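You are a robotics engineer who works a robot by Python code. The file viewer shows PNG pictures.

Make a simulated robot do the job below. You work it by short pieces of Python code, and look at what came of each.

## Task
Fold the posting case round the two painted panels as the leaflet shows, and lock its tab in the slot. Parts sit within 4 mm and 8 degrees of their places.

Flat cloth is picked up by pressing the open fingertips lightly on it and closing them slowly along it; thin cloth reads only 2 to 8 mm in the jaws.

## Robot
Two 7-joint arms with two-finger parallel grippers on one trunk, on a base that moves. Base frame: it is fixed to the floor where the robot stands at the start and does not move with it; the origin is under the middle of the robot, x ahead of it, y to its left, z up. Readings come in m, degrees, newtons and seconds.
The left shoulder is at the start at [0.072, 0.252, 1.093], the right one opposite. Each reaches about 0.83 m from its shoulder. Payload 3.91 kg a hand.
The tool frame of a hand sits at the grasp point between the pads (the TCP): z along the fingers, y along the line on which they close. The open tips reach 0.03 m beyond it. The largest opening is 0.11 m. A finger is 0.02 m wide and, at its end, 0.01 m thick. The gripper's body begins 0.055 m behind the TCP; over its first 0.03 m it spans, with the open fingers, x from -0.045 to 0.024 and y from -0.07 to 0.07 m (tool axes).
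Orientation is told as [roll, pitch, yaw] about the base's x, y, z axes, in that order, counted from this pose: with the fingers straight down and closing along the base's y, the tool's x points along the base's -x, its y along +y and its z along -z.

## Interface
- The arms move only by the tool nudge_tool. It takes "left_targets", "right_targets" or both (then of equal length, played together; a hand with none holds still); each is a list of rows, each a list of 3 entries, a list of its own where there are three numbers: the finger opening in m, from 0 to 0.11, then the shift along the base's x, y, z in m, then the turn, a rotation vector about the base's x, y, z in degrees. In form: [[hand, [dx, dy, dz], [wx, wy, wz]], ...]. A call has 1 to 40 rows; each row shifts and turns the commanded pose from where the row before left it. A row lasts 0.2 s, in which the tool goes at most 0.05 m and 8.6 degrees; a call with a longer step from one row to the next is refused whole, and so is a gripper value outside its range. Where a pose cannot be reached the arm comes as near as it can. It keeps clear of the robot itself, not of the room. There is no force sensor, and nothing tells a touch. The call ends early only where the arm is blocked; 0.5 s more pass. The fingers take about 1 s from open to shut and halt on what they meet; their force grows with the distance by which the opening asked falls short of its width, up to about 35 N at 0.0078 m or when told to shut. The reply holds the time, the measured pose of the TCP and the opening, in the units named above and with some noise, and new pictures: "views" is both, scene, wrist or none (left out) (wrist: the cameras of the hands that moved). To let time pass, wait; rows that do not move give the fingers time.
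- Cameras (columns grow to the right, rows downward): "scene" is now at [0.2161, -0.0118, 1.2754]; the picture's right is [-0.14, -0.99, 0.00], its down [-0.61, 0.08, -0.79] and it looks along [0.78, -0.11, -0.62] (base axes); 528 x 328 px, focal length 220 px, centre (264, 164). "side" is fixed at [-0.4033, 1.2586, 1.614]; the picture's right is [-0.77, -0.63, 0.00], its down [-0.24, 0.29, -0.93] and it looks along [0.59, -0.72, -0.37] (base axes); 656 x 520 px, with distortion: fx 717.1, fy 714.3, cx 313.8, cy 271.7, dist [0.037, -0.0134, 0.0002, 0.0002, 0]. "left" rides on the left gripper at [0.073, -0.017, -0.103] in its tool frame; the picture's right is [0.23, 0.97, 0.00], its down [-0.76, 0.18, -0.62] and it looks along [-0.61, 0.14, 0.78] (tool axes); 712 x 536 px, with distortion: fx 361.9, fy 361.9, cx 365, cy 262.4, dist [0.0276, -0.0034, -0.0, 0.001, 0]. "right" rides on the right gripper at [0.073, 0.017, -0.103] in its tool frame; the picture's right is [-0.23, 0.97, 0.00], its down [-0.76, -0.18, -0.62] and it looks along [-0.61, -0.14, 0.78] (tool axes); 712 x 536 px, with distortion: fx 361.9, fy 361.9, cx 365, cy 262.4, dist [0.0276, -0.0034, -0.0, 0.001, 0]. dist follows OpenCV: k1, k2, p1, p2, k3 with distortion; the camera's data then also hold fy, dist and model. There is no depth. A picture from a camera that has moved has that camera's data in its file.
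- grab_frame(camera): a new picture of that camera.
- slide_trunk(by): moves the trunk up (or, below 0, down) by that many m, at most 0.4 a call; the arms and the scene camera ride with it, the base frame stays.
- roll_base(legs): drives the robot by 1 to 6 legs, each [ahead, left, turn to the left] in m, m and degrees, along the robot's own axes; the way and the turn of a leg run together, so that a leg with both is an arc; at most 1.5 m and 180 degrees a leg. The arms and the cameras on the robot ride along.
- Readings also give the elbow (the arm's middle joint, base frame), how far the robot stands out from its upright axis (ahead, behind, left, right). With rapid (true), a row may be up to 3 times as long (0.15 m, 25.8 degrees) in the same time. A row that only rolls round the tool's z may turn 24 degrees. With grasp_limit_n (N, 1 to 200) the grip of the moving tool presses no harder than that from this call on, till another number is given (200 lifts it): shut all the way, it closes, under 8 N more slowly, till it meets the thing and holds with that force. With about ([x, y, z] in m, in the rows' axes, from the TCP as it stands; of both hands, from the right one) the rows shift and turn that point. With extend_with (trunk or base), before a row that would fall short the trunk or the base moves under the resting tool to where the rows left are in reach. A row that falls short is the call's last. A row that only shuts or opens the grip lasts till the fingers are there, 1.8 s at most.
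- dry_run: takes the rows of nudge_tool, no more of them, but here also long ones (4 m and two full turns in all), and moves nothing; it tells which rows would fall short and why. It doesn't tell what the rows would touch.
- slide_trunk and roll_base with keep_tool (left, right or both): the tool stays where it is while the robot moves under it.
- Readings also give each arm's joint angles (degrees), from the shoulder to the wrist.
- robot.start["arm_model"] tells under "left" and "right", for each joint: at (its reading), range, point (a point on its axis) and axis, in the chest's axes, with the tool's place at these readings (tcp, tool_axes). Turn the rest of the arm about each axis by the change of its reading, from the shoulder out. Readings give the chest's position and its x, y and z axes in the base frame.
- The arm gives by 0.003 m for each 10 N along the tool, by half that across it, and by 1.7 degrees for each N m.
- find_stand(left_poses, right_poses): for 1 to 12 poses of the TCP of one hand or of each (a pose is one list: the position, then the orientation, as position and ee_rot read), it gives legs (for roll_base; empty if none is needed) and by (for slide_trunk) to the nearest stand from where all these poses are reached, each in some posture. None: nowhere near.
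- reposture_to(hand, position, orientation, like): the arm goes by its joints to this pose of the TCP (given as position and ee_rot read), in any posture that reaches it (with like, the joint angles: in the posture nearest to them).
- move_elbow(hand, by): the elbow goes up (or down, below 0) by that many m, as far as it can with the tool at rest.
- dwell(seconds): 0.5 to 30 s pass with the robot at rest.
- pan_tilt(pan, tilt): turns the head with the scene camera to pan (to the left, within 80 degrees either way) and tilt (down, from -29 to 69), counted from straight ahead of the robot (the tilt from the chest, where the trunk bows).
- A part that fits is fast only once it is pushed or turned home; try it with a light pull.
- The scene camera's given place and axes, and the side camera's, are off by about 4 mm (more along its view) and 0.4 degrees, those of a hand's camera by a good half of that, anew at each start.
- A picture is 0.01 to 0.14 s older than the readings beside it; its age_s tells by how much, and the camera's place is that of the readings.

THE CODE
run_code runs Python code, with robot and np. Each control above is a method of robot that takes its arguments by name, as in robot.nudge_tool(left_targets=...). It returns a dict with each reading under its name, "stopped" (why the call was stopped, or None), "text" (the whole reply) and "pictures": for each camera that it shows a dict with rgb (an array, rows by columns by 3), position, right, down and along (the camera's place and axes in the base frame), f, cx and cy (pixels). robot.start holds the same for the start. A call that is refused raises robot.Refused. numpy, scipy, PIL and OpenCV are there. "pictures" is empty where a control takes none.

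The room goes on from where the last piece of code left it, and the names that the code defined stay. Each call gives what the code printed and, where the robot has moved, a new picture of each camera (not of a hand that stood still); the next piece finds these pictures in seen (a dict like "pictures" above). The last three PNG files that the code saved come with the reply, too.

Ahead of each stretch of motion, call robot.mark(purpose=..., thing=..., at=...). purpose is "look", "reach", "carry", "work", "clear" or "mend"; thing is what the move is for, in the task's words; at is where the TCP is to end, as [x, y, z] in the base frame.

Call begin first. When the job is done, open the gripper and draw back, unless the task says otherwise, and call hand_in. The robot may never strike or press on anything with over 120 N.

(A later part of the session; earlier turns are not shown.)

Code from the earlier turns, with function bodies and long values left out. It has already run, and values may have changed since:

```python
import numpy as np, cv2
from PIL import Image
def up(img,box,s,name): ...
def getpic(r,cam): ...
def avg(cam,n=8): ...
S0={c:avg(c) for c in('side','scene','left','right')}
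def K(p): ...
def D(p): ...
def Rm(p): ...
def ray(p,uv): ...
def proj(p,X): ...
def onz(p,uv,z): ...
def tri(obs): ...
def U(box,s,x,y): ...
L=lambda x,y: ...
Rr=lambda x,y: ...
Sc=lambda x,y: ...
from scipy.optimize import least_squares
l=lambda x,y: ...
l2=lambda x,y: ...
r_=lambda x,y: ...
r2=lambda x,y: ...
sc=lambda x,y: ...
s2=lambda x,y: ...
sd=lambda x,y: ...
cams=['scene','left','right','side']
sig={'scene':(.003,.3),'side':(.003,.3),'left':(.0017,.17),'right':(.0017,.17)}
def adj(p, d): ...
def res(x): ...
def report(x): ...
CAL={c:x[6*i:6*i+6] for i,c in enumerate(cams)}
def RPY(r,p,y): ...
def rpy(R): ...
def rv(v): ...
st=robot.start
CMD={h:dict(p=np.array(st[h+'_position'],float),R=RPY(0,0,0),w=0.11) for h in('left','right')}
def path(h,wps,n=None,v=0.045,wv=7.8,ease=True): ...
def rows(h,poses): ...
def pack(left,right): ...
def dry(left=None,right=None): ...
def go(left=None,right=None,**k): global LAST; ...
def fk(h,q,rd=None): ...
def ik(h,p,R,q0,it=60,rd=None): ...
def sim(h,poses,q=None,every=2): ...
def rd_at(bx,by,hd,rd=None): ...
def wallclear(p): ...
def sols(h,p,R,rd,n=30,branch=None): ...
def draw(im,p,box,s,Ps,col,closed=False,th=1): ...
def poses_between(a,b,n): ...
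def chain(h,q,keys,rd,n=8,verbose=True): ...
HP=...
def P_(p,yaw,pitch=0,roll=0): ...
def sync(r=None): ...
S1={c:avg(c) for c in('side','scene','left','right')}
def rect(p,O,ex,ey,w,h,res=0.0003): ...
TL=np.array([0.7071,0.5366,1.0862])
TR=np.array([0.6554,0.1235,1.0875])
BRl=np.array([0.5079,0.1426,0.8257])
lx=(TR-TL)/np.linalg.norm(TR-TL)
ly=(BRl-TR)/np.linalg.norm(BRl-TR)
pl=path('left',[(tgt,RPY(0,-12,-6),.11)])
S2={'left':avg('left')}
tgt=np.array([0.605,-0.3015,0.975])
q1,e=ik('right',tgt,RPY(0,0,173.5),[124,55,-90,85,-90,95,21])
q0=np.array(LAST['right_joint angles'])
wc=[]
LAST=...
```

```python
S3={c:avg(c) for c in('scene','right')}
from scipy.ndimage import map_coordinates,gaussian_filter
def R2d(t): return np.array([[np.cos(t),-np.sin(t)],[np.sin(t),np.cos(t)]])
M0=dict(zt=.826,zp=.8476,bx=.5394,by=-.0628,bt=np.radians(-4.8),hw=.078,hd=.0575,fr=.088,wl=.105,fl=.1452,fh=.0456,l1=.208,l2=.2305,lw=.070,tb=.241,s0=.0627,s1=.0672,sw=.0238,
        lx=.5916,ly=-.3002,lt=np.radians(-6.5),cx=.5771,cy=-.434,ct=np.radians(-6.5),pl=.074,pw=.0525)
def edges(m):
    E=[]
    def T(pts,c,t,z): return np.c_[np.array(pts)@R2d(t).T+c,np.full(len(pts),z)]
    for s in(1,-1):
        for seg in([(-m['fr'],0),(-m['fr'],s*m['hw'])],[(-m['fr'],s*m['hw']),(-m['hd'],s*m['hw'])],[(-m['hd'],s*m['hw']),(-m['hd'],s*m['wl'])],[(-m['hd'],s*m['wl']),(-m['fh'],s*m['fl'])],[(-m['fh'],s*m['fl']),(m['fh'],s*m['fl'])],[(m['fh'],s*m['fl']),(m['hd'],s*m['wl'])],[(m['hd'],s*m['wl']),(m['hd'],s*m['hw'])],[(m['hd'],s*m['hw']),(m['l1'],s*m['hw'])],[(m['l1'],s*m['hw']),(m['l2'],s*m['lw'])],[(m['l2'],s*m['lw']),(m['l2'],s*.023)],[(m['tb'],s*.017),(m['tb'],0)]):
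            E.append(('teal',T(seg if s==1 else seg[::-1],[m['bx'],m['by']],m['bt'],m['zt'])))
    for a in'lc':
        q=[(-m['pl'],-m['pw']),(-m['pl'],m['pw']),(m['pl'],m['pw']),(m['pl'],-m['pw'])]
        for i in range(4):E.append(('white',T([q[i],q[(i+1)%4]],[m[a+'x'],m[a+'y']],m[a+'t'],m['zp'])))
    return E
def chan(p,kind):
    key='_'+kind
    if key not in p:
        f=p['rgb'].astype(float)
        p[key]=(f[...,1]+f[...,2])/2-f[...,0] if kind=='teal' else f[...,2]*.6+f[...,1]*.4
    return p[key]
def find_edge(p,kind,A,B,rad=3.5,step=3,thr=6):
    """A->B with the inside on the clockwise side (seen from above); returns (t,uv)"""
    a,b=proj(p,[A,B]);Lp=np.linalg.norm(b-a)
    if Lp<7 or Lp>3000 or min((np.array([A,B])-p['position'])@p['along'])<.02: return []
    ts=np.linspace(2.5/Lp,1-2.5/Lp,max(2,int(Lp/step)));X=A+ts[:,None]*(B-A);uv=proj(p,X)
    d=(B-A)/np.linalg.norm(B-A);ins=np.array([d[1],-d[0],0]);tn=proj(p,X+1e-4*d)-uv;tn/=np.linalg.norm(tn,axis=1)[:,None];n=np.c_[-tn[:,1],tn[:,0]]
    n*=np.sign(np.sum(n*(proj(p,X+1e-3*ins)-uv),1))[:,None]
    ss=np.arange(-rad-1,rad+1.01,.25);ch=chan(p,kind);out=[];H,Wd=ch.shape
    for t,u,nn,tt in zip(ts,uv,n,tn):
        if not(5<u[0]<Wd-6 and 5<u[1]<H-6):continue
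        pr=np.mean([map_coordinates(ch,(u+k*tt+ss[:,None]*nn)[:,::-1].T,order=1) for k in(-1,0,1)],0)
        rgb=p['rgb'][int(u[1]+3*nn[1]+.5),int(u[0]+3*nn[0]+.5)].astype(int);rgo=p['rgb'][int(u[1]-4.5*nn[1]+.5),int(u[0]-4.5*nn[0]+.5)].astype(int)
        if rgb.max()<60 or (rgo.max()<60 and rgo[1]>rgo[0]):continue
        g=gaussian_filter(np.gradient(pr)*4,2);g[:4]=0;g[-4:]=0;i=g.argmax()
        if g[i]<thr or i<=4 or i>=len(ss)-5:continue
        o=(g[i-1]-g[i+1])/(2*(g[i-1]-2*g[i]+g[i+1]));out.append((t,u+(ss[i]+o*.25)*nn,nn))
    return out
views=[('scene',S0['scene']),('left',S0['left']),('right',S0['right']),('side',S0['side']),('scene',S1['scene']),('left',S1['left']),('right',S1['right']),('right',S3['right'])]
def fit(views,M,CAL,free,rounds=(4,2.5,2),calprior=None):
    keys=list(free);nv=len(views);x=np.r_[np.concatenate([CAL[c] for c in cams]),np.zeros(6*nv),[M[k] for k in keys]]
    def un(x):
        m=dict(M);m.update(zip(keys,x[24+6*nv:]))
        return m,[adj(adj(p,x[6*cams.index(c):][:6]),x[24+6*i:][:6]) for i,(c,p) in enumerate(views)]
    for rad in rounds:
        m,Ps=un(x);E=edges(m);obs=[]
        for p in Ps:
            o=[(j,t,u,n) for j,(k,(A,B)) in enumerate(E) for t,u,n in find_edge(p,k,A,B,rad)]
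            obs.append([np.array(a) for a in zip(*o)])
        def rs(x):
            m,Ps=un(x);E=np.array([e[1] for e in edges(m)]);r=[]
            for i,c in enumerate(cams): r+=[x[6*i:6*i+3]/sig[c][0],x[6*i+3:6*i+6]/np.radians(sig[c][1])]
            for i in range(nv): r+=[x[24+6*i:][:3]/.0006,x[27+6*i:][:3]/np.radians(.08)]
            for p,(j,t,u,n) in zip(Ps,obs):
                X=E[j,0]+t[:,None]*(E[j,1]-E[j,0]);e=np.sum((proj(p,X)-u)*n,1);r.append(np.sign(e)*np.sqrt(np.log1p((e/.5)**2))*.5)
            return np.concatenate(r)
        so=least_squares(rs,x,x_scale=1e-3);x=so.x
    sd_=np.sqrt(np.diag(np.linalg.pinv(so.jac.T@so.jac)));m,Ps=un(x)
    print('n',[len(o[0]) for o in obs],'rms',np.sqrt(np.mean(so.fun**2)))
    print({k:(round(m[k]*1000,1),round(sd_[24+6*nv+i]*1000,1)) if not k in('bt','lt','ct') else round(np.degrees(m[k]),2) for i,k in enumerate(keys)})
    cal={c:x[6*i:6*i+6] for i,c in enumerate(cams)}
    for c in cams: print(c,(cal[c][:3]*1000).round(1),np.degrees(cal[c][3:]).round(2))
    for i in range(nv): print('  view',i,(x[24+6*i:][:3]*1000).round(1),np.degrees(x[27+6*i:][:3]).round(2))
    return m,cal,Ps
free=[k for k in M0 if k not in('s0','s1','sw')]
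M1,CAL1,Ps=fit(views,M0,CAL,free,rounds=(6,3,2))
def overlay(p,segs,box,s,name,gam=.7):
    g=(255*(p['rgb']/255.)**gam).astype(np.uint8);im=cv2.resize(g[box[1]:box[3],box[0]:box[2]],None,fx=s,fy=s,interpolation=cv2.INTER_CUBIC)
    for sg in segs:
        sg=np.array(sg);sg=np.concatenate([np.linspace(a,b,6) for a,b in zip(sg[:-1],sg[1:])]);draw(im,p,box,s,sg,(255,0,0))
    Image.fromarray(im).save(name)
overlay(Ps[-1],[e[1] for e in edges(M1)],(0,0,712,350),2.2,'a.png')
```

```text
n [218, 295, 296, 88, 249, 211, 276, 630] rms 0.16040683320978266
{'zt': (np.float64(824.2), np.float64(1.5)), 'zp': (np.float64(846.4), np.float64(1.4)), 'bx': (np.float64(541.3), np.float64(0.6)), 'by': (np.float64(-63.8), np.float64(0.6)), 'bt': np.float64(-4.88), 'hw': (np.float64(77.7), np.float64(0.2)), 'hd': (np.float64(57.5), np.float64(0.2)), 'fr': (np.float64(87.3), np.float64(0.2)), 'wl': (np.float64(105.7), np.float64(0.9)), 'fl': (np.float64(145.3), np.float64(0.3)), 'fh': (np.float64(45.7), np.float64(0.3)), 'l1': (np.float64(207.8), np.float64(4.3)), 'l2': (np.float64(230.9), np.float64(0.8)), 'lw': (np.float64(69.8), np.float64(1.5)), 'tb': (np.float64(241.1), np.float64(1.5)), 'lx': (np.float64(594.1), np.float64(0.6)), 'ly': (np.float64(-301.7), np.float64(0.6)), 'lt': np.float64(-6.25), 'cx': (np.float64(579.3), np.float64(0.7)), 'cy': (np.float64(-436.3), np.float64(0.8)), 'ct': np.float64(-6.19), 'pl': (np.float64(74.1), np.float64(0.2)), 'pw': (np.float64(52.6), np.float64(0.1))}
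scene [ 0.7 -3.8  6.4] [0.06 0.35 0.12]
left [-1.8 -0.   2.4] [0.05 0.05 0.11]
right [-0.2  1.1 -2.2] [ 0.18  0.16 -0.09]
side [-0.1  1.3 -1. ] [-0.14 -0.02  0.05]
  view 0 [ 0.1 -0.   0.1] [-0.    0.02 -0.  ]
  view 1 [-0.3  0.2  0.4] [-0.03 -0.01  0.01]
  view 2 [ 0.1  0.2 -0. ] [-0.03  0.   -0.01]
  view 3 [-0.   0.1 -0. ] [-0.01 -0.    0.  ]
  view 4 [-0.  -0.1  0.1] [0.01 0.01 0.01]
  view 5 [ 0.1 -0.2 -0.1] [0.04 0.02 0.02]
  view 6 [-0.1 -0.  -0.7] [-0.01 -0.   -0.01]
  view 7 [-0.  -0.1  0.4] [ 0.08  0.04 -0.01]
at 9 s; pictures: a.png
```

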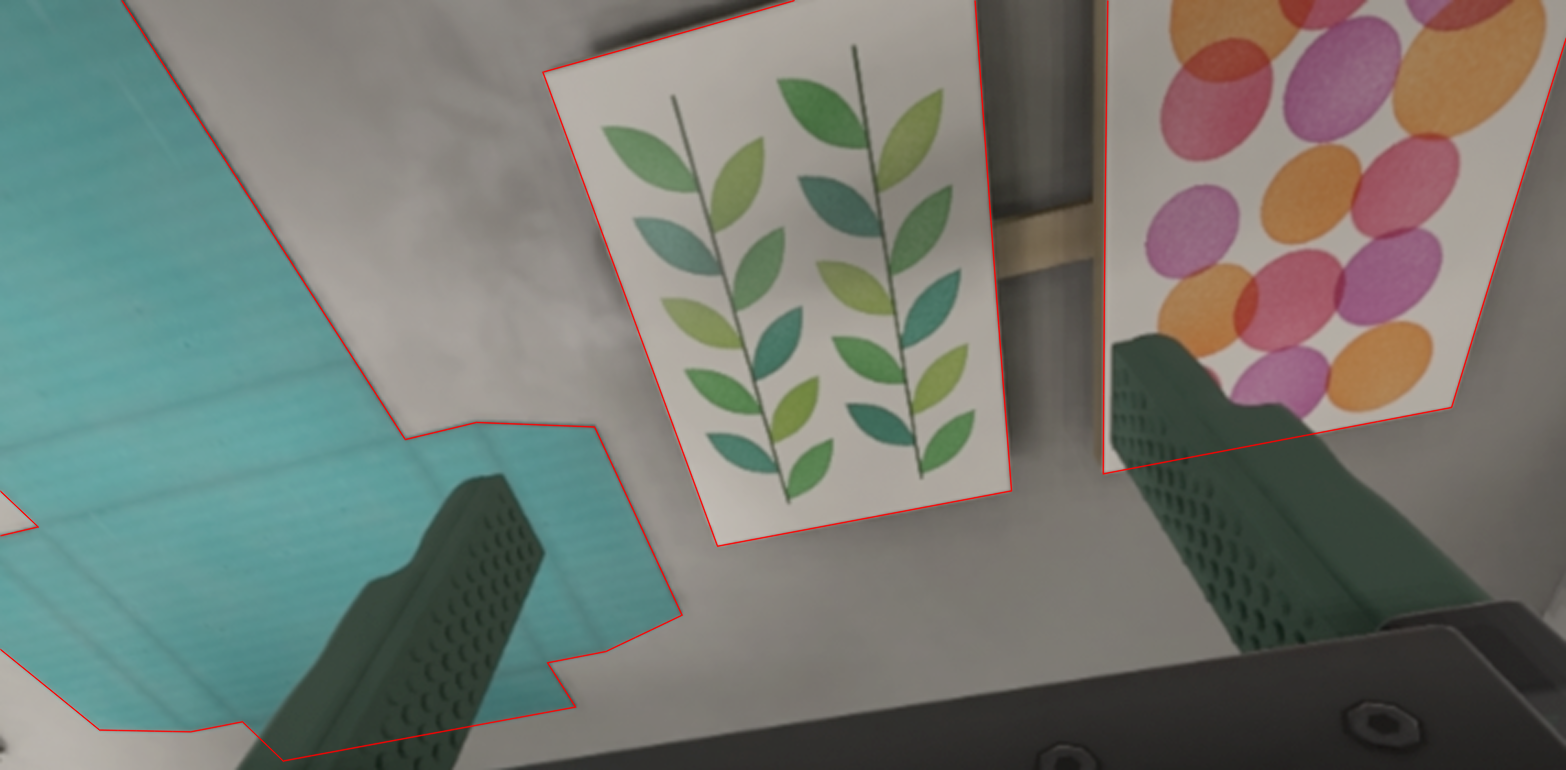

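```python
def toolpose(p,h):
    # TCP pose implied by the camera data of a hand picture
    Rc=Rm(p);A=CT[h][1];R=Rc.T@A;return p['position']-R@CT[h][0],R
CT={}
for h in('left','right'):
    ps=[(st,S0[h])]
    R=RPY(*st[h+'_ee_rot']);CT[h]=(R.T@(S0[h]['position']-st[h+'_position']),Rm(S0[h])@R);print(h,CT[h])
def padsegs(P,R,w,z0=-.01):
    return [np.array([[-.01,s*w/2,z0],[-.01,s*w/2,.03],[.01,s*w/2,.03],[.01,s*w/2,z0]])@R.T+P for s in(1,-1)]+[np.array([[.01,s*w/2,.03],[.01,s*(w/2+.01),.03],[.01,s*(w/2+.01),.01]])@R.T+P for s in(1,-1)]
P,R=toolpose(S3['right'],'right');print(P,rpy(R))
pc=adj(S3['right'],CAL1['right'])
overlay(pc,padsegs(P,R,.1102),(150,195,270,315),9,'a.png',.5)
overlay(pc,padsegs(P,R,.1102),(485,135,605,255),9,'b.png',.5)
Pl,Rl=toolpose(S0['left'],'left')
overlay(adj(S0['left'],CAL1['left']),padsegs(Pl,Rl,.11),(130,130,600,330),3.3,'c.png',.5)
```

```text
left (array([ 0.0734, -0.0165, -0.103 ]), array([[ 0.2283,  0.9736,  0.0009],
       [-0.7595,  0.1787, -0.6255],
       [-0.6092,  0.1422,  0.7802]]))
right (array([ 0.0745,  0.0158, -0.1018]), array([[-0.2267,  0.974 ,  0.0005],
       [-0.7627, -0.1772, -0.622 ],
       [-0.6057, -0.1414,  0.783 ]]))
[ 0.6034 -0.3031  0.9761] [ -0.1788  -0.1233 173.7075]
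at 9 s; pictures: a.png, b.png, c.png
```

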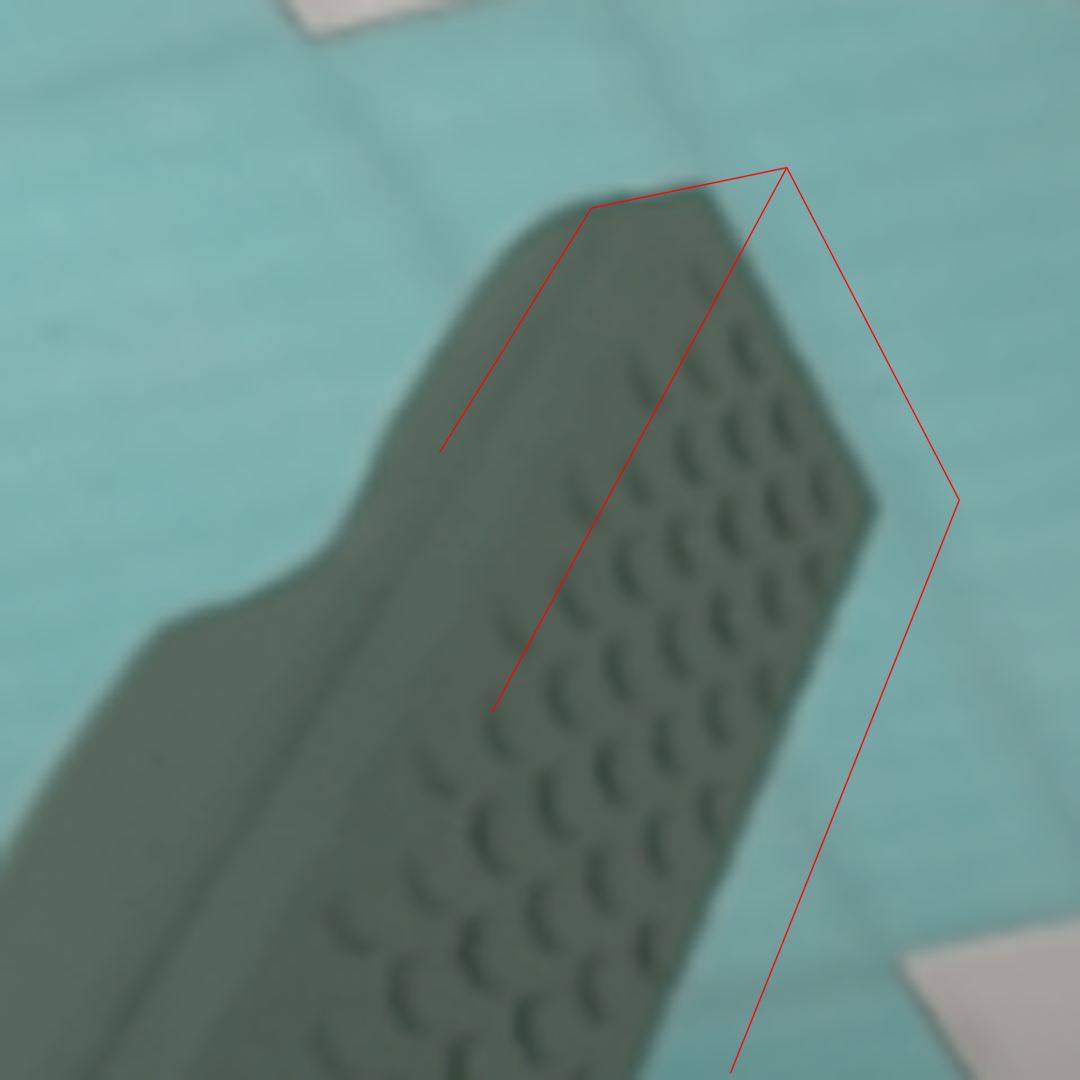

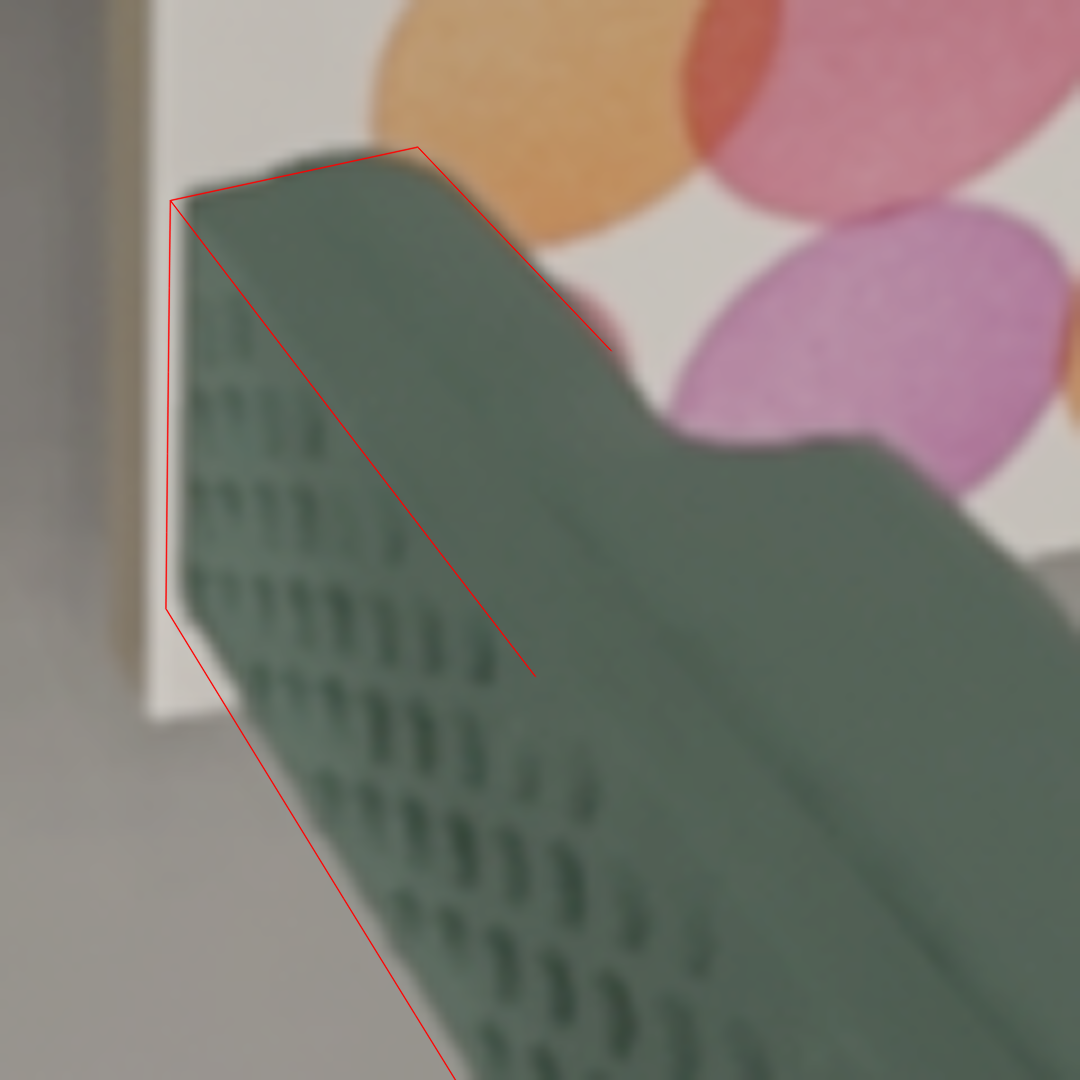

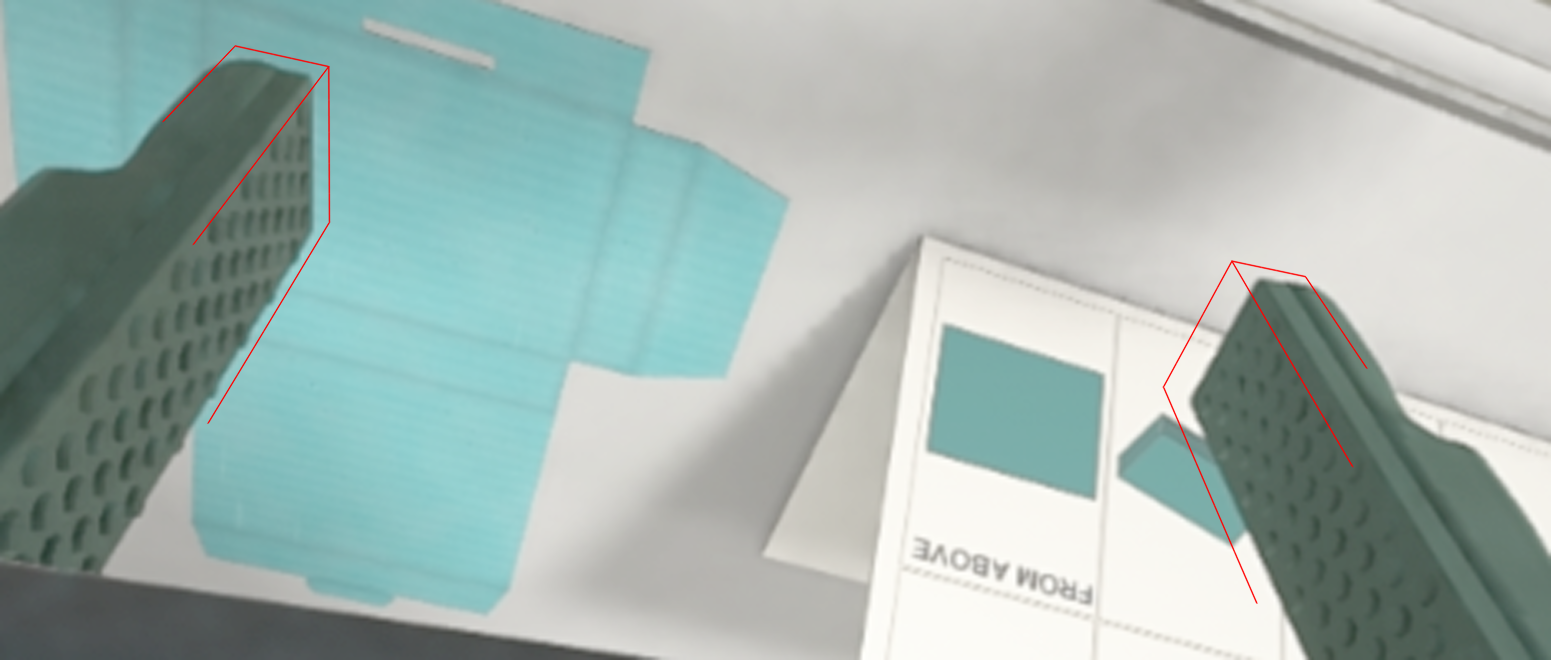

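```python
def mount(s):
    a=np.radians(13.15)*s;rad=np.array([np.cos(a),np.sin(a),0]);b=np.arcsin(.7815)
    al=-rad*np.cos(b)+np.array([0,0,np.sin(b)]);rt=np.array([-np.sin(a),np.cos(a),0]);return rad*.075+[0,0,-.103],np.array([rt,np.cross(al,rt),al])
CT={'left':mount(-1),'right':mount(1)};print(CT)
for h,Ss in(('left',(S0,S1,S2)),('right',(S0,S1,S3))):
    for S in Ss:
        P,R=toolpose(S[h],h);print(h,P,rpy(R))
tips={'right':[U((150,195),9,703,183),U((150,195),9,882,508),U((485,135),9,184,196),U((485,135),9,181,603)],
      'left':[U((130,130),3.3,311,74),U((130,130),3.3,314,230),U((130,130),3.3,1257,281),U((130,130),3.3,1190,400)]}
for h in tips:
    p=S0[h];P,R=toolpose(p,h);pc=adj(p,CAL1[h])
    for uv in tips[h]:
        o=R.T@(pc['position']-P);d=R.T@ray(pc,uv);print(h,((o+d*(.03-o[2])/d[2])*1000).round(1))
# thickness
pc=Ps[2]
for a,b in(((1365,161),(1357,130)),((793,214),(803,183)),((632,229),(636,198))):
    A=onz(pc,U((230,235),8,*a),M1['zp']);zs=np.linspace(.82,.846,261);e=[np.linalg.norm(proj(pc,[A[0],A[1],z])[0]-U((230,235),8,*b)) for z in zs];print(M1['zp']-zs[np.argmin(e)],min(e))
pc=Ps[5]
```

```text
{'left': (array([ 0.073 , -0.0171, -0.103 ]), array([[ 0.2275,  0.9738,  0.    ],
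       [-0.761 ,  0.1778, -0.6239],
       [-0.6075,  0.1419,  0.7815]])), 'right': (array([ 0.073 ,  0.0171, -0.103 ]), array([[-0.2275,  0.9738,  0.    ],
       [-0.761 , -0.1778, -0.6239],
       [-0.6075, -0.1419,  0.7815]]))}
left [0.362  0.0473 1.156 ] [-0.0216 -0.0279  0.0488]
left [0.4359 0.2039 1.1558] [-0.0928 -0.0411 -5.686 ]
left [0.5355 0.3605 1.1046] [ -0.0558 -11.9707  -5.8657]
right [ 0.2781 -0.2372  1.1596] [0.002  0.0453 0.0491]
right [ 0.324  -0.0705  1.1592] [-0.0399  0.0764 -5.6824]
right [ 0.6052 -0.3021  0.9747] [ -0.1767   0.0222 173.7561]
right [  7.7 -58.9  30. ]
right [-12.3 -58.7  30. ]
right [ 7.5 57.3 30. ]
right [-12.6  57.4  30. ]
left [  8.7 -57.4  30. ]
left [-11.5 -57.3  30. ]
left [ 7.9 58.9 30. ]
left [-11.3  58.9  30. ]
0.00961012203776146 0.5013865770081656
0.00961012203776146 0.7584380438978416
0.009210122037761503 0.24928833351209195
at 9 s; pictures: none, as the robot has not moved
```

```python
pc=Ps[-1]
for uv in((453,100),(454,126),(496,92),(496,117)):
    X=onz(pc,uv,.8364);print(X,((X[:2]-[M1['lx'],M1['ly']])@R2d(M1['lt'])*1000).round(1))
yawp=180+np.degrees(M1['lt'])
tgt=[M1['lx'],M1['ly'],0.892]
robot.mark(purpose='reach',thing='painted panel with leaves',at=[M1['lx'],M1['ly'],0.866])
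go(None,path('right',[(tgt,RPY(0,0,yawp),.11)],n=4))
S4={'right':avg('right')};P,R=toolpose(S4['right'],'right');print(P,rpy(R))
views.append(('right',S4['right']))
M2,CAL2,Ps=fit(views,M1,CAL1,free,rounds=(5,2))
```

```text
[ 0.5994 -0.3586  0.8364] [ 11.4 -56. ]
[ 0.5833 -0.3563  0.8364] [ -4.8 -55.5]
[ 0.5951 -0.3845  0.8364] [ 10.  -82.2]
[ 0.5799 -0.3828  0.8364] [ -5.3 -82.2]
right [0.5955, -0.3028, 0.8916] [-0.2, 0.0, 173.7] w 0.1102 err mm [ 1.4 -1.1 -0.4] deg [ 0.2 -0.  -0. ] elbow [0.29, -0.3521, 1.0872] q [118.6, 58.0, -89.2, 78.1, -90.6, 89.2, 20.7]
t 9.8 stopped None out [0.673, 0.305, 0.549, 0.582] chest [0.1242, 0.1857, 1.1027]
[ 0.5944 -0.3028  0.891 ] [ -0.106    0.0026 173.6522]
n [218, 295, 295, 89, 248, 210, 277, 631, 510] rms 0.1718024922218829
{'zt': (np.float64(824.2), np.float64(1.4)), 'zp': (np.float64(846.5), np.float64(1.4)), 'bx': (np.float64(541.2), np.float64(0.5)), 'by': (np.float64(-63.7), np.float64(0.5)), 'bt': np.float64(-4.89), 'hw': (np.float64(77.7), np.float64(0.2)), 'hd': (np.float64(57.5), np.float64(0.2)), 'fr': (np.float64(87.3), np.float64(0.2)), 'wl': (np.float64(105.6), np.float64(0.7)), 'fl': (np.float64(145.3), np.float64(0.3)), 'fh': (np.float64(45.7), np.float64(0.2)), 'l1': (np.float64(207.6), np.float64(4.3)), 'l2': (np.float64(230.8), np.float64(0.8)), 'lw': (np.float64(69.8), np.float64(1.5)), 'tb': (np.float64(241.0), np.float64(1.5)), 'lx': (np.float64(593.8), np.float64(0.5)), 'ly': (np.float64(-301.5), np.float64(0.5)), 'lt': np.float64(-6.28), 'cx': (np.float64(578.9), np.float64(0.6)), 'cy': (np.float64(-436.1), np.float64(0.7)), 'ct': np.float64(-6.24), 'pl': (np.float64(74.0), np.float64(0.2)), 'pw': (np.float64(52.6), np.float64(0.1))}
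scene [ 0.6 -3.7  6.3] [0.06 0.36 0.13]
left [-1.6 -0.1  2.3] [0.05 0.04 0.12]
right [-0.1  1.1 -2.3] [ 0.2   0.16 -0.1 ]
side [-0.2  1.3 -1. ] [-0.14 -0.02  0.05]
  view 0 [ 0.1 -0.   0.1] [-0.01  0.02 -0.  ]
  view 1 [-0.3  0.2  0.4] [-0.03 -0.01  0.01]
  view 2 [0.1 0.2 0. ] [-0.03  0.    0.01]
  view 3 [-0.   0.1 -0. ] [-0.01 -0.    0.  ]
  view 4 [-0.  -0.1  0.1] [0.01 0.01 0.01]
  view 5 [ 0.1 -0.2 -0.1] [0.04 0.02 0.02]
  view 6 [-0.1 -0.  -0.7] [-0.01 -0.01  0.01]
  view 7 [-0.2  0.3  0.8] [0.07 0.02 0.03]
  view 8 [ 0.2 -0.4 -0.4] [ 0.01  0.02 -0.08]
at 10 s; pictures: scene, right, side
```

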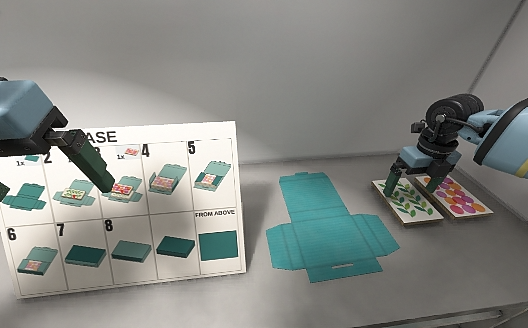

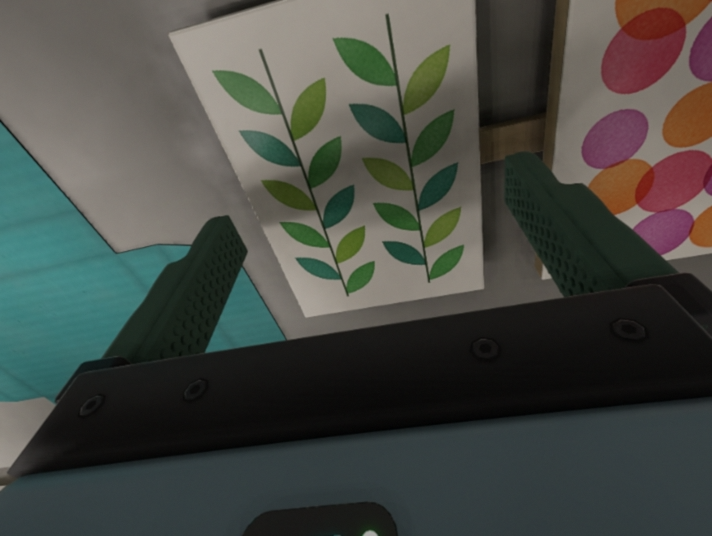

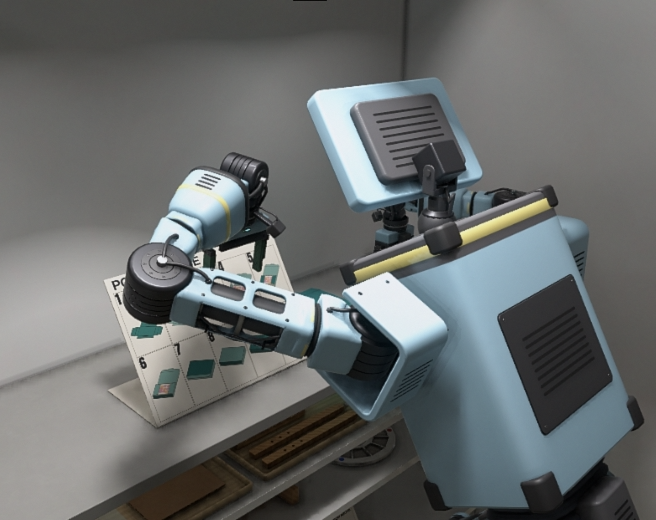

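```python
for i in range(3):
    p=getpic(robot.grab_frame(camera='right'),'right');print(toolpose(p,'right')[0])
CMD['right']['p']=np.array([0.5946,-0.3026,0.8913])
tgt=np.array([M2['lx'],M2['ly'],0.8672]);Rp=RPY(0,0,173.72)
pp=[(tgt+[0,0,.016],Rp,.11),(tgt+[0,0,.006],Rp,.11),(tgt,Rp,.11)]
go(None,pp,grasp_limit_n=15)
a=getpic(robot.grab_frame(camera='right'),'right');print(toolpose(a,'right')[0])
if abs(LAST['right_position'][2]-tgt[2])<.0022 and not LAST['stopped']:
    go(None,[(tgt,Rp,0.09)])
S5={'right':avg('right',4)};print(toolpose(S5['right'],'right')[0])
```

```text
[ 0.5944 -0.3028  0.891 ]
[ 0.5944 -0.3028  0.891 ]
[ 0.5944 -0.3028  0.891 ]
right [0.5934, -0.3006, 0.8691] [-0.1, 0.0, 173.7] w 0.1102 err mm [-0.4  0.9  1.9] deg [ 0.1 -0.  -0. ] elbow [0.2882, -0.3516, 1.0762] q [116.1, 58.2, -89.5, 78.8, -91.5, 86.5, 21.2]
t 10.7 stopped None out [0.671, 0.305, 0.549, 0.583] chest [0.1243, 0.1857, 1.1027]
[ 0.5934 -0.3003  0.8665]
right [0.5934, -0.3006, 0.8693] [-0.1, 0.0, 173.7] w 0.1048 err mm [-0.4  0.9  2.1] deg [ 0.1 -0.  -0. ] elbow [0.2882, -0.3516, 1.0762] q [116.1, 58.2, -89.5, 78.8, -91.5, 86.5, 21.2]
t 11.6 stopped None out [0.67, 0.305, 0.55, 0.583] chest [0.1242, 0.1858, 1.1027]
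[ 0.5934 -0.3004  0.8667]
at 12 s; pictures: scene, right, side
```

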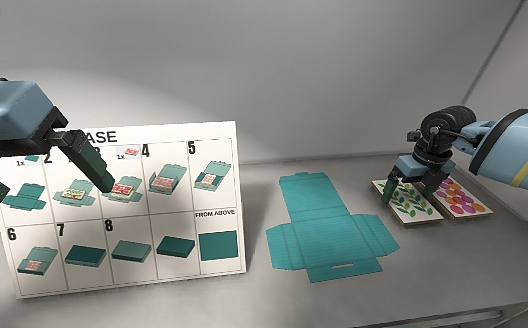

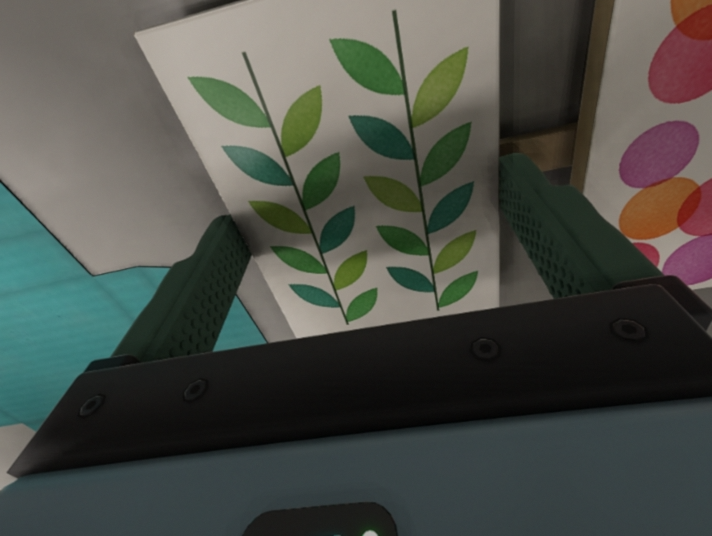

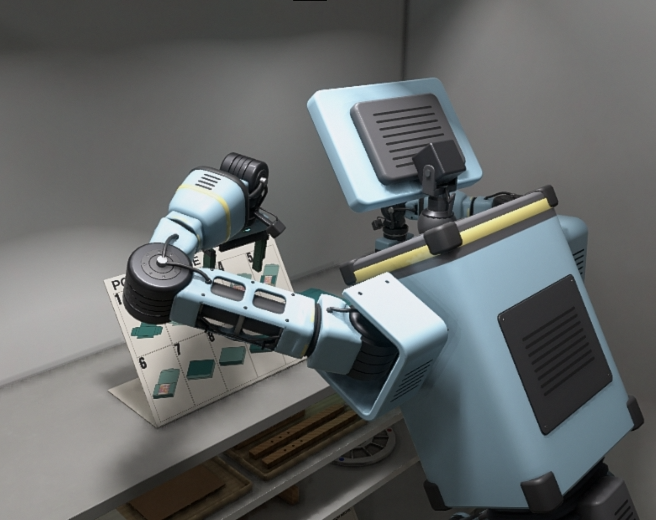

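```python
def B2W(x,y,z=0,m=None):
    m=m or MB;q=R2d(m['bt'])@[x,y]+[m['bx'],m['by']];return np.array([q[0],q[1],m['zt']+z])
def W2B(P,m=None):
    m=m or MB;q=(np.array(P[:2])-[m['bx'],m['by']])@R2d(m['bt']);return np.array([q[0],q[1],P[2]-m['zt']])
MB=dict(M2)
CMD['right']['p']=np.array([0.5936,-0.3008,0.8669])
p0=CMD['right']['p'];tgt=B2W(.001,0,.0302+.016);Rq=RPY(0,0,85.1)
pp=path('right',[(p0+[0,.002,.022],None,None),(p0+[-.012,.06,.042],RPY(0,0,155),None),(tgt+[.006,-.03,.03],RPY(0,0,92),None),(tgt,Rq,None)])
pp=[(a,b,.09) for a,b,c in pp]
sim('right',pp,every=4);r=dry(None,pp)
if r['every row is in reach']:
    robot.mark(purpose='carry',thing='painted panel with leaves',at=list(B2W(.001,0,.03)))
    go(None,pp)
    S6={c:avg(c,4) for c in('right','scene')};P,R=toolpose(S6['right'],'right');print(P,rpy(R),W2B(P))
```

```text
0 [ 0.594 -0.299  0.889] [118.  58. -89.  79. -91.  89.  22.] e0.0000 elbow [ 0.29  -0.352  1.085]
4 [ 0.576 -0.214  0.909] [120.  57. -88.  94. -90.  91.  67.] e0.0000 elbow [ 0.297 -0.347  1.092]
8 [ 0.561 -0.153  0.906] [119.  53. -88. 101. -90.  91. 107.] e0.0000 elbow [ 0.313 -0.337  1.09 ]
12 [ 0.544 -0.075  0.883] [117.  46. -90. 107. -92.  89. 148.] e0.0000 elbow [ 0.345 -0.31   1.08 ]
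13 [ 0.542 -0.064  0.87 ] [116.  45. -90. 108. -94.  88. 152.] e0.0000 elbow [ 0.35  -0.305  1.074]
every row is in reach
at 12 s; pictures: scene, side
```

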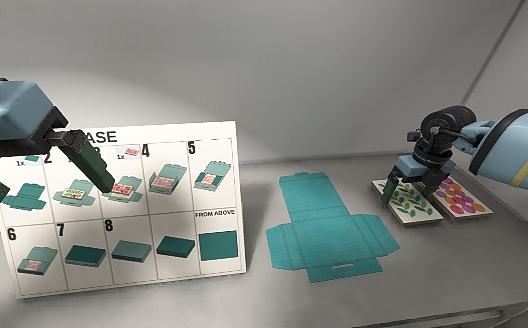

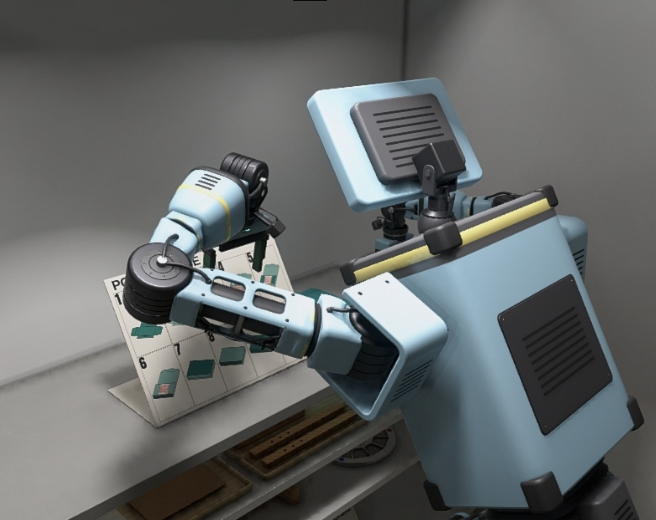

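```python
robot.mark(purpose='carry',thing='painted panel with leaves',at=list(B2W(.001,0,.03)))
go(None,pp)
S6={c:avg(c,4) for c in('right','scene')};P,R=toolpose(S6['right'],'right');print(P,rpy(R),W2B(P))
ex=np.r_[R2d(MB['bt'])@[1,0],0];ey=np.r_[R2d(MB['bt'])@[0,1],0]
def prof(p,x0,x1,y0,y1,axis):
    im=rect(p,B2W(x0,y0),ex,ey,x1-x0,y1-y0,.0002).astype(float)[...,1]
    v=im.mean(0) if axis==0 else im.mean(1);s=(x0 if axis==0 else y0)+.0002*np.arange(len(v));d=gaussian_filter(v,3)/gaussian_filter(v,20)
    from scipy.signal import find_peaks
    i,_=find_peaks(-d,prominence=.02);return [(round(s[k]*1000,1),round(d[k],2)) for k in i]
print(prof(Ps[1],-.08,.24,.03,.06,0));print(prof(Ps[1],.2,.245,-.012,.012,0));print(prof(Ps[5],-.08,.11,-.07,-.03,0));print(prof(Ps[6],-.08,.11,-.07,.07,0));print(prof(Ps[7],.03,.11,-.07,-.02,0))
print(prof(Ps[6],-.03,.03,-.14,.11,1));print(prof(Ps[1],-.03,.03,.05,.14,1));print(prof(Ps[2],-.03,.03,-.14,-.06,1))
Image.fromarray(rect(Ps[5],B2W(-.045,.04),-ey,-ex,.08,.05,.0001)).save('a.png')
```

```text
right [0.5409, -0.0642, 0.87] [0.0, -0.2, 85.1] w 0.1048 err mm [-1.2 -0.4 -0.4] deg [ 0.2 -0.  -0. ] elbow [0.3499, -0.306, 1.0739] q [115.0, 45.1, -89.3, 107.6, -94.3, 88.1, 151.7]
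t 14.9 stopped None out [0.562, 0.304, 0.55, 0.532] chest [0.1236, 0.1869, 1.1045]
[ 0.542  -0.0638  0.8684] [ 0.0593 -0.048  85.0861] [ 0.0008 -0.      0.0443]
[(np.float64(-74.6), np.float64(0.99)), (np.float64(-59.0), np.float64(0.95)), (np.float64(-49.0), np.float64(0.99)), (np.float64(-41.2), np.float64(0.99)), (np.float64(-33.8), np.float64(0.99)), (np.float64(-26.0), np.float64(0.99)), (np.float64(-18.4), np.float64(0.99)), (np.float64(-10.4), np.float64(0.99)), (np.float64(-2.8), np.float64(0.99)), (np.float64(4.8), np.float64(0.99)), (np.float64(20.0), np.float64(0.99)), (np.float64(58.6), np.float64(0.96)), (np.float64(73.6), np.float64(0.99)), (np.float64(88.6), np.float64(0.96)), (np.float64(172.0), np.float64(0.99)), (np.float64(209.0), np.float64(0.97)), (np.float64(229.2), np.float64(0.95))]
[(np.float64(208.4), np.float64(0.97)), (np.float64(230.6), np.float64(0.96)), (np.float64(239.0), np.float64(0.97))]
[(np.float64(-74.6), np.float64(0.98)), (np.float64(-59.0), np.float64(0.95)), (np.float64(-41.4), np.float64(0.99)), (np.float64(-33.6), np.float64(0.98)), (np.float64(-25.8), np.float64(0.99)), (np.float64(-18.2), np.float64(0.98)), (np.float64(4.8), np.float64(0.99)), (np.float64(12.6), np.float64(0.99)), (np.float64(20.2), np.float64(0.99)), (np.float64(27.8), np.float64(0.99)), (np.float64(35.8), np.float64(0.99)), (np.float64(43.2), np.float64(0.99)), (np.float64(58.8), np.float64(0.95)), (np.float64(73.6), np.float64(0.99)), (np.float64(88.6), np.float64(0.95))]
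[(np.float64(-60.4), np.float64(0.95)), (np.float64(-41.2), np.float64(0.99)), (np.float64(-33.6), np.float64(0.99)), (np.float64(-18.2), np.float64(0.99)), (np.float64(35.6), np.float64(0.99)), (np.float64(58.6), np.float64(0.96)), (np.float64(88.4), np.float64(0.97))]
[(np.float64(35.2), np.float64(0.98)), (np.float64(42.8), np.float64(0.99)), (np.float64(58.4), np.float64(0.95)), (np.float64(73.2), np.float64(0.99)), (np.float64(88.2), np.float64(0.95)), (np.float64(102.6), np.float64(0.99))]
[(np.float64(-105.6), np.float64(0.96)), (np.float64(-77.6), np.float64(0.96)), (np.float64(15.4), np.float64(0.99)), (np.float64(77.6), np.float64(0.95)), (np.float64(92.6), np.float64(1.0)), (np.float64(105.2), np.float64(0.96))]
[(np.float64(77.8), np.float64(0.96)), (np.float64(105.6), np.float64(0.96))]
[(np.float64(-105.4), np.float64(0.96)), (np.float64(-77.6), np.float64(0.96))]
at 15 s; pictures: scene, right, side, a.png
```

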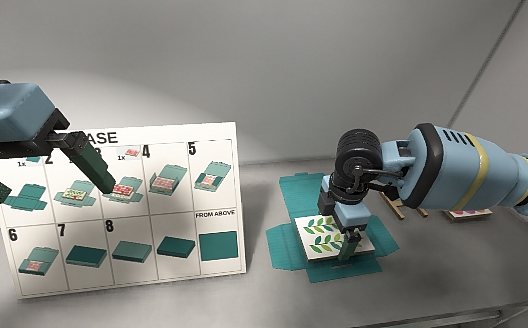

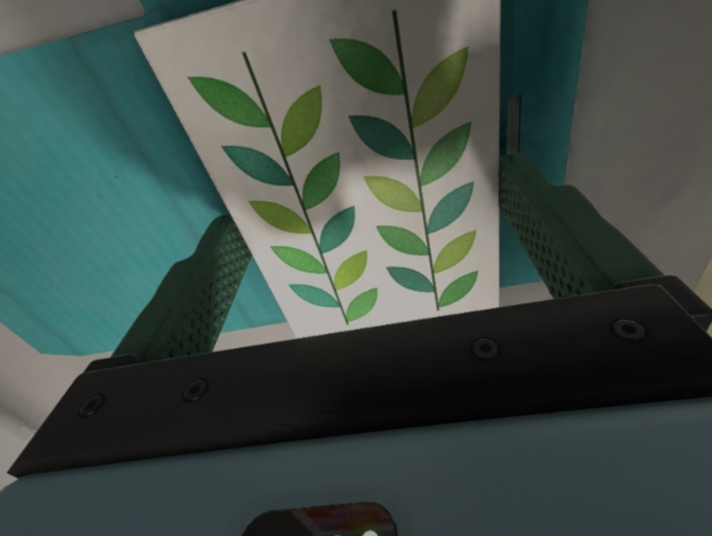

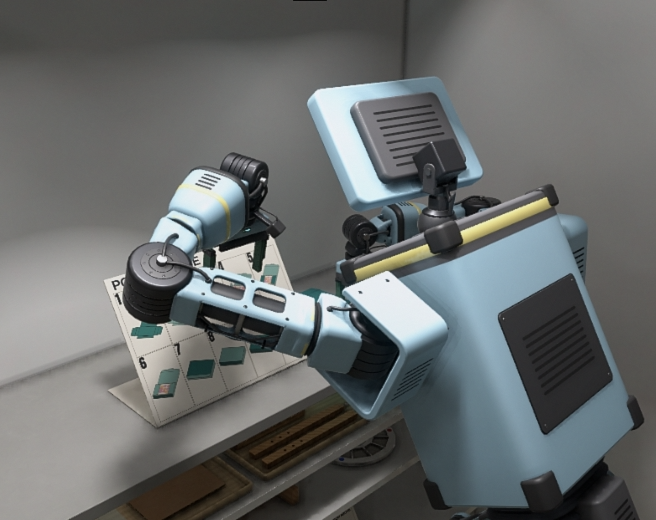

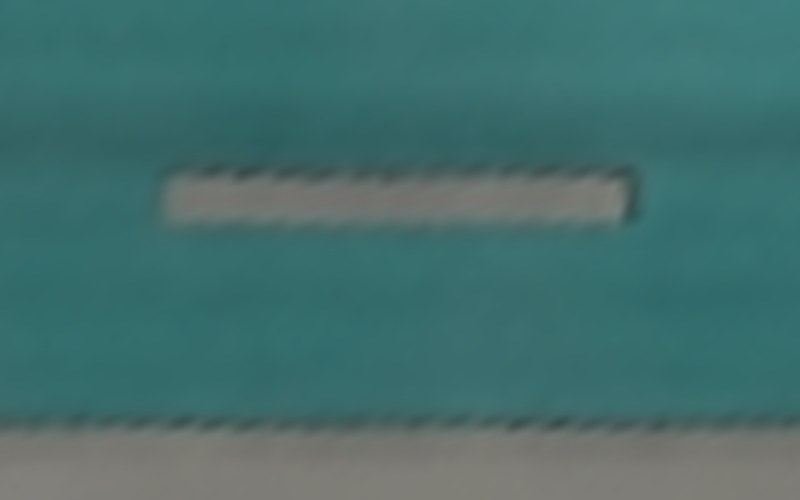

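```python
def fitobj(plist,M,free,kinds,rounds=(6,3,2),sel=None):
    """fit only model values to calibrated pictures"""
    x=np.array([M[k] for k in free])
    for rad in rounds:
        m=dict(M);m.update(zip(free,x));E=edges(m);obs=[]
        for p in plist:
            o=[(j,t,u,n) for j,(k,(A,B)) in enumerate(E) if j in kinds for t,u,n in find_edge(p,k,A,B,rad)]
            obs.append([np.array(a) for a in zip(*o)])
        def rs(x):
            m=dict(M);m.update(zip(free,x));E=np.array([e[1] for e in edges(m)]);r=[(x-[M[k] for k in free])/.05]
            for p,ob in zip(plist,obs):
                if not ob: continue
                j,t,u,n=ob;X=E[j,0]+t[:,None]*(E[j,1]-E[j,0]);e=np.sum((proj(p,X)-u)*n,1);r.append(np.sign(e)*np.sqrt(np.log1p((e/.5)**2))*.5)
            return np.concatenate(r)
        so=least_squares(rs,x,x_scale=1e-3);x=so.x
    m=dict(M);m.update(zip(free,x))
    print([dict(zip(*np.unique(o[0],return_counts=True))).__len__() if o else 0 for o in obs],'rms %.2f'%np.sqrt(np.mean(so.fun**2)),{k:round(float(np.degrees(m[k]) if k in('bt','lt','ct') else m[k]*1000),2) for k in free})
    return m
CALc=CAL2
def cal(p,c): return adj(p,CALc[c])
pc=cal(S6['right'],'right');P,R=toolpose(S6['right'],'right')
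m=dict(M2);m.update(lx=P[0],ly=P[1],lt=np.radians(-94.9),zp=P[2]-.0202)
mp=fitobj([pc],m,['lx','ly','lt','zp'],range(22,26))
mb=fitobj([pc],m,['bx','by','bt'],range(22))
print('panel in blank',W2B([mp['lx'],mp['ly'],mp['zp']],mb),np.degrees(mp['lt']-mb['bt']),W2B([mp['lx'],mp['ly'],mp['zp']],MB))
mp.update(bx=mb['bx'],by=mb['by'],bt=mb['bt'])
overlay(pc,[e[1] for e in edges(mp)],(0,0,712,380),2,'a.png')
```

```text
[3] rms 0.14 {'lx': 541.82, 'ly': -64.68, 'lt': -94.97, 'zp': 847.43}
[8] rms 0.39 {'bx': 541.93, 'by': -64.77, 'bt': -5.0}
panel in blank [-0.0001  0.0001  0.0232] -89.96734632257049 [ 0.0008 -0.0009  0.0232]
at 15 s; pictures: a.png
```

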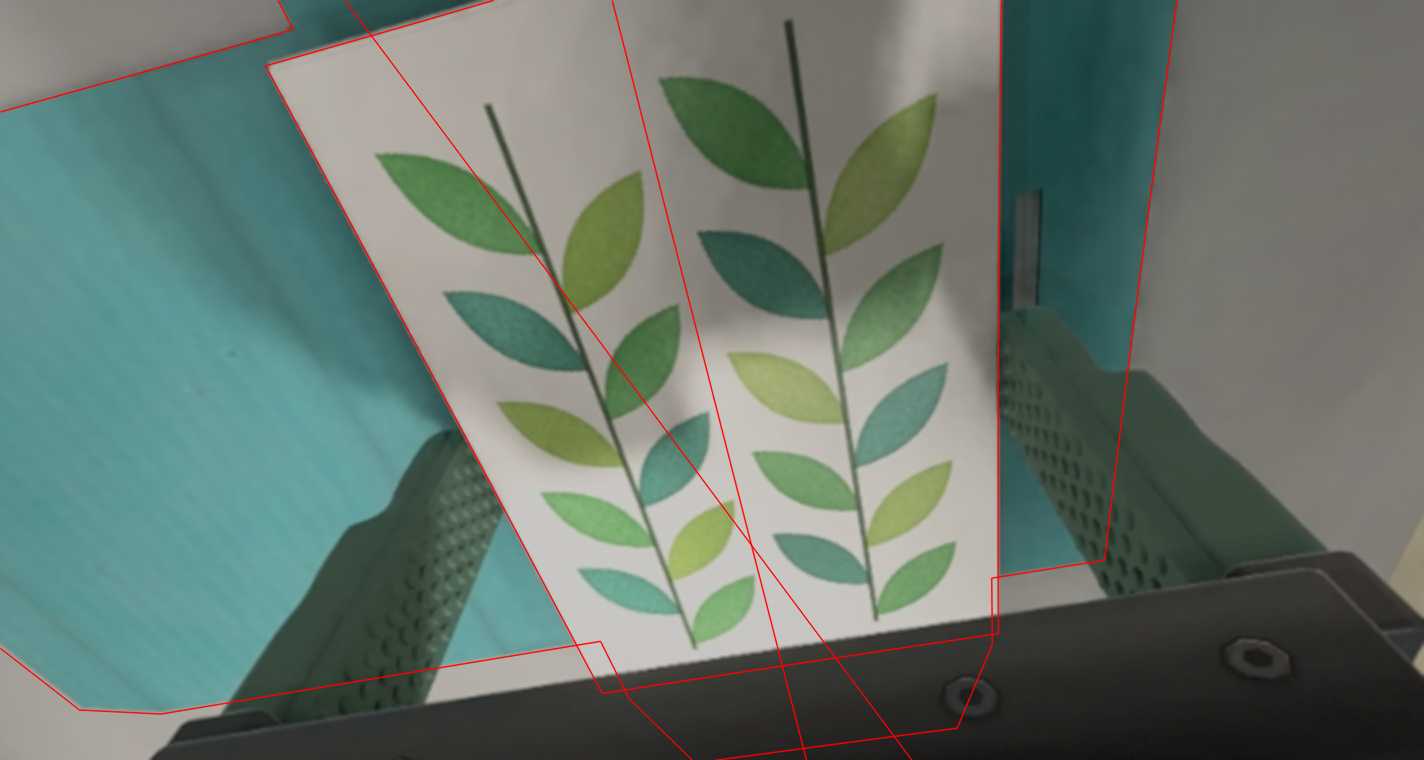

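```python
p0=CMD['right']['p'].copy();Rq=CMD['right']['R']
t=p0+ex*.002+[0,0,-.0133]
robot.mark(purpose='carry',thing='painted panel with leaves',at=list(t))
go(None,[(p0+ex*.002+[0,0,-.007],Rq,.09),(t+[0,0,.002],Rq,.09),(t,Rq,.09)])
a=avg('right',3);pc=cal(a,'right');P,R=toolpose(a,'right');print(P)
m=dict(mp);m.update(lx=mp['lx']+.002,zp=P[2]-.021)
mp=fitobj([pc],m,['lx','ly','lt','zp'],range(22,26));mb=fitobj([pc],mp,['bx','by','bt'],range(22))
print('panel in blank',W2B([mp['lx'],mp['ly'],mp['zp']],mb),np.degrees(mp['lt']-mb['bt']))
```

```text
right [0.5433, -0.0648, 0.8578] [-0.1, -0.1, 85.4] w 0.1048 err mm [-0.8 -0.8  0.7] deg [ 0.1 -0.1  0.3] elbow [0.3521, -0.3054, 1.0664] q [113.7, 44.9, -89.8, 107.0, -95.7, 87.1, 151.3]
t 15.8 stopped None out [0.564, 0.304, 0.55, 0.531] chest [0.1237, 0.1869, 1.1045]
[ 0.5444 -0.0638  0.8572]
[3] rms 0.11 {'lx': 544.44, 'ly': -64.76, 'lt': -94.8, 'zp': 836.26}
[7] rms 0.36 {'bx': 541.98, 'by': -64.16, 'bt': -4.9}
panel in blank [ 0.0025 -0.0004  0.0121] -89.89832419932847
at 16 s; pictures: scene, right, side
```

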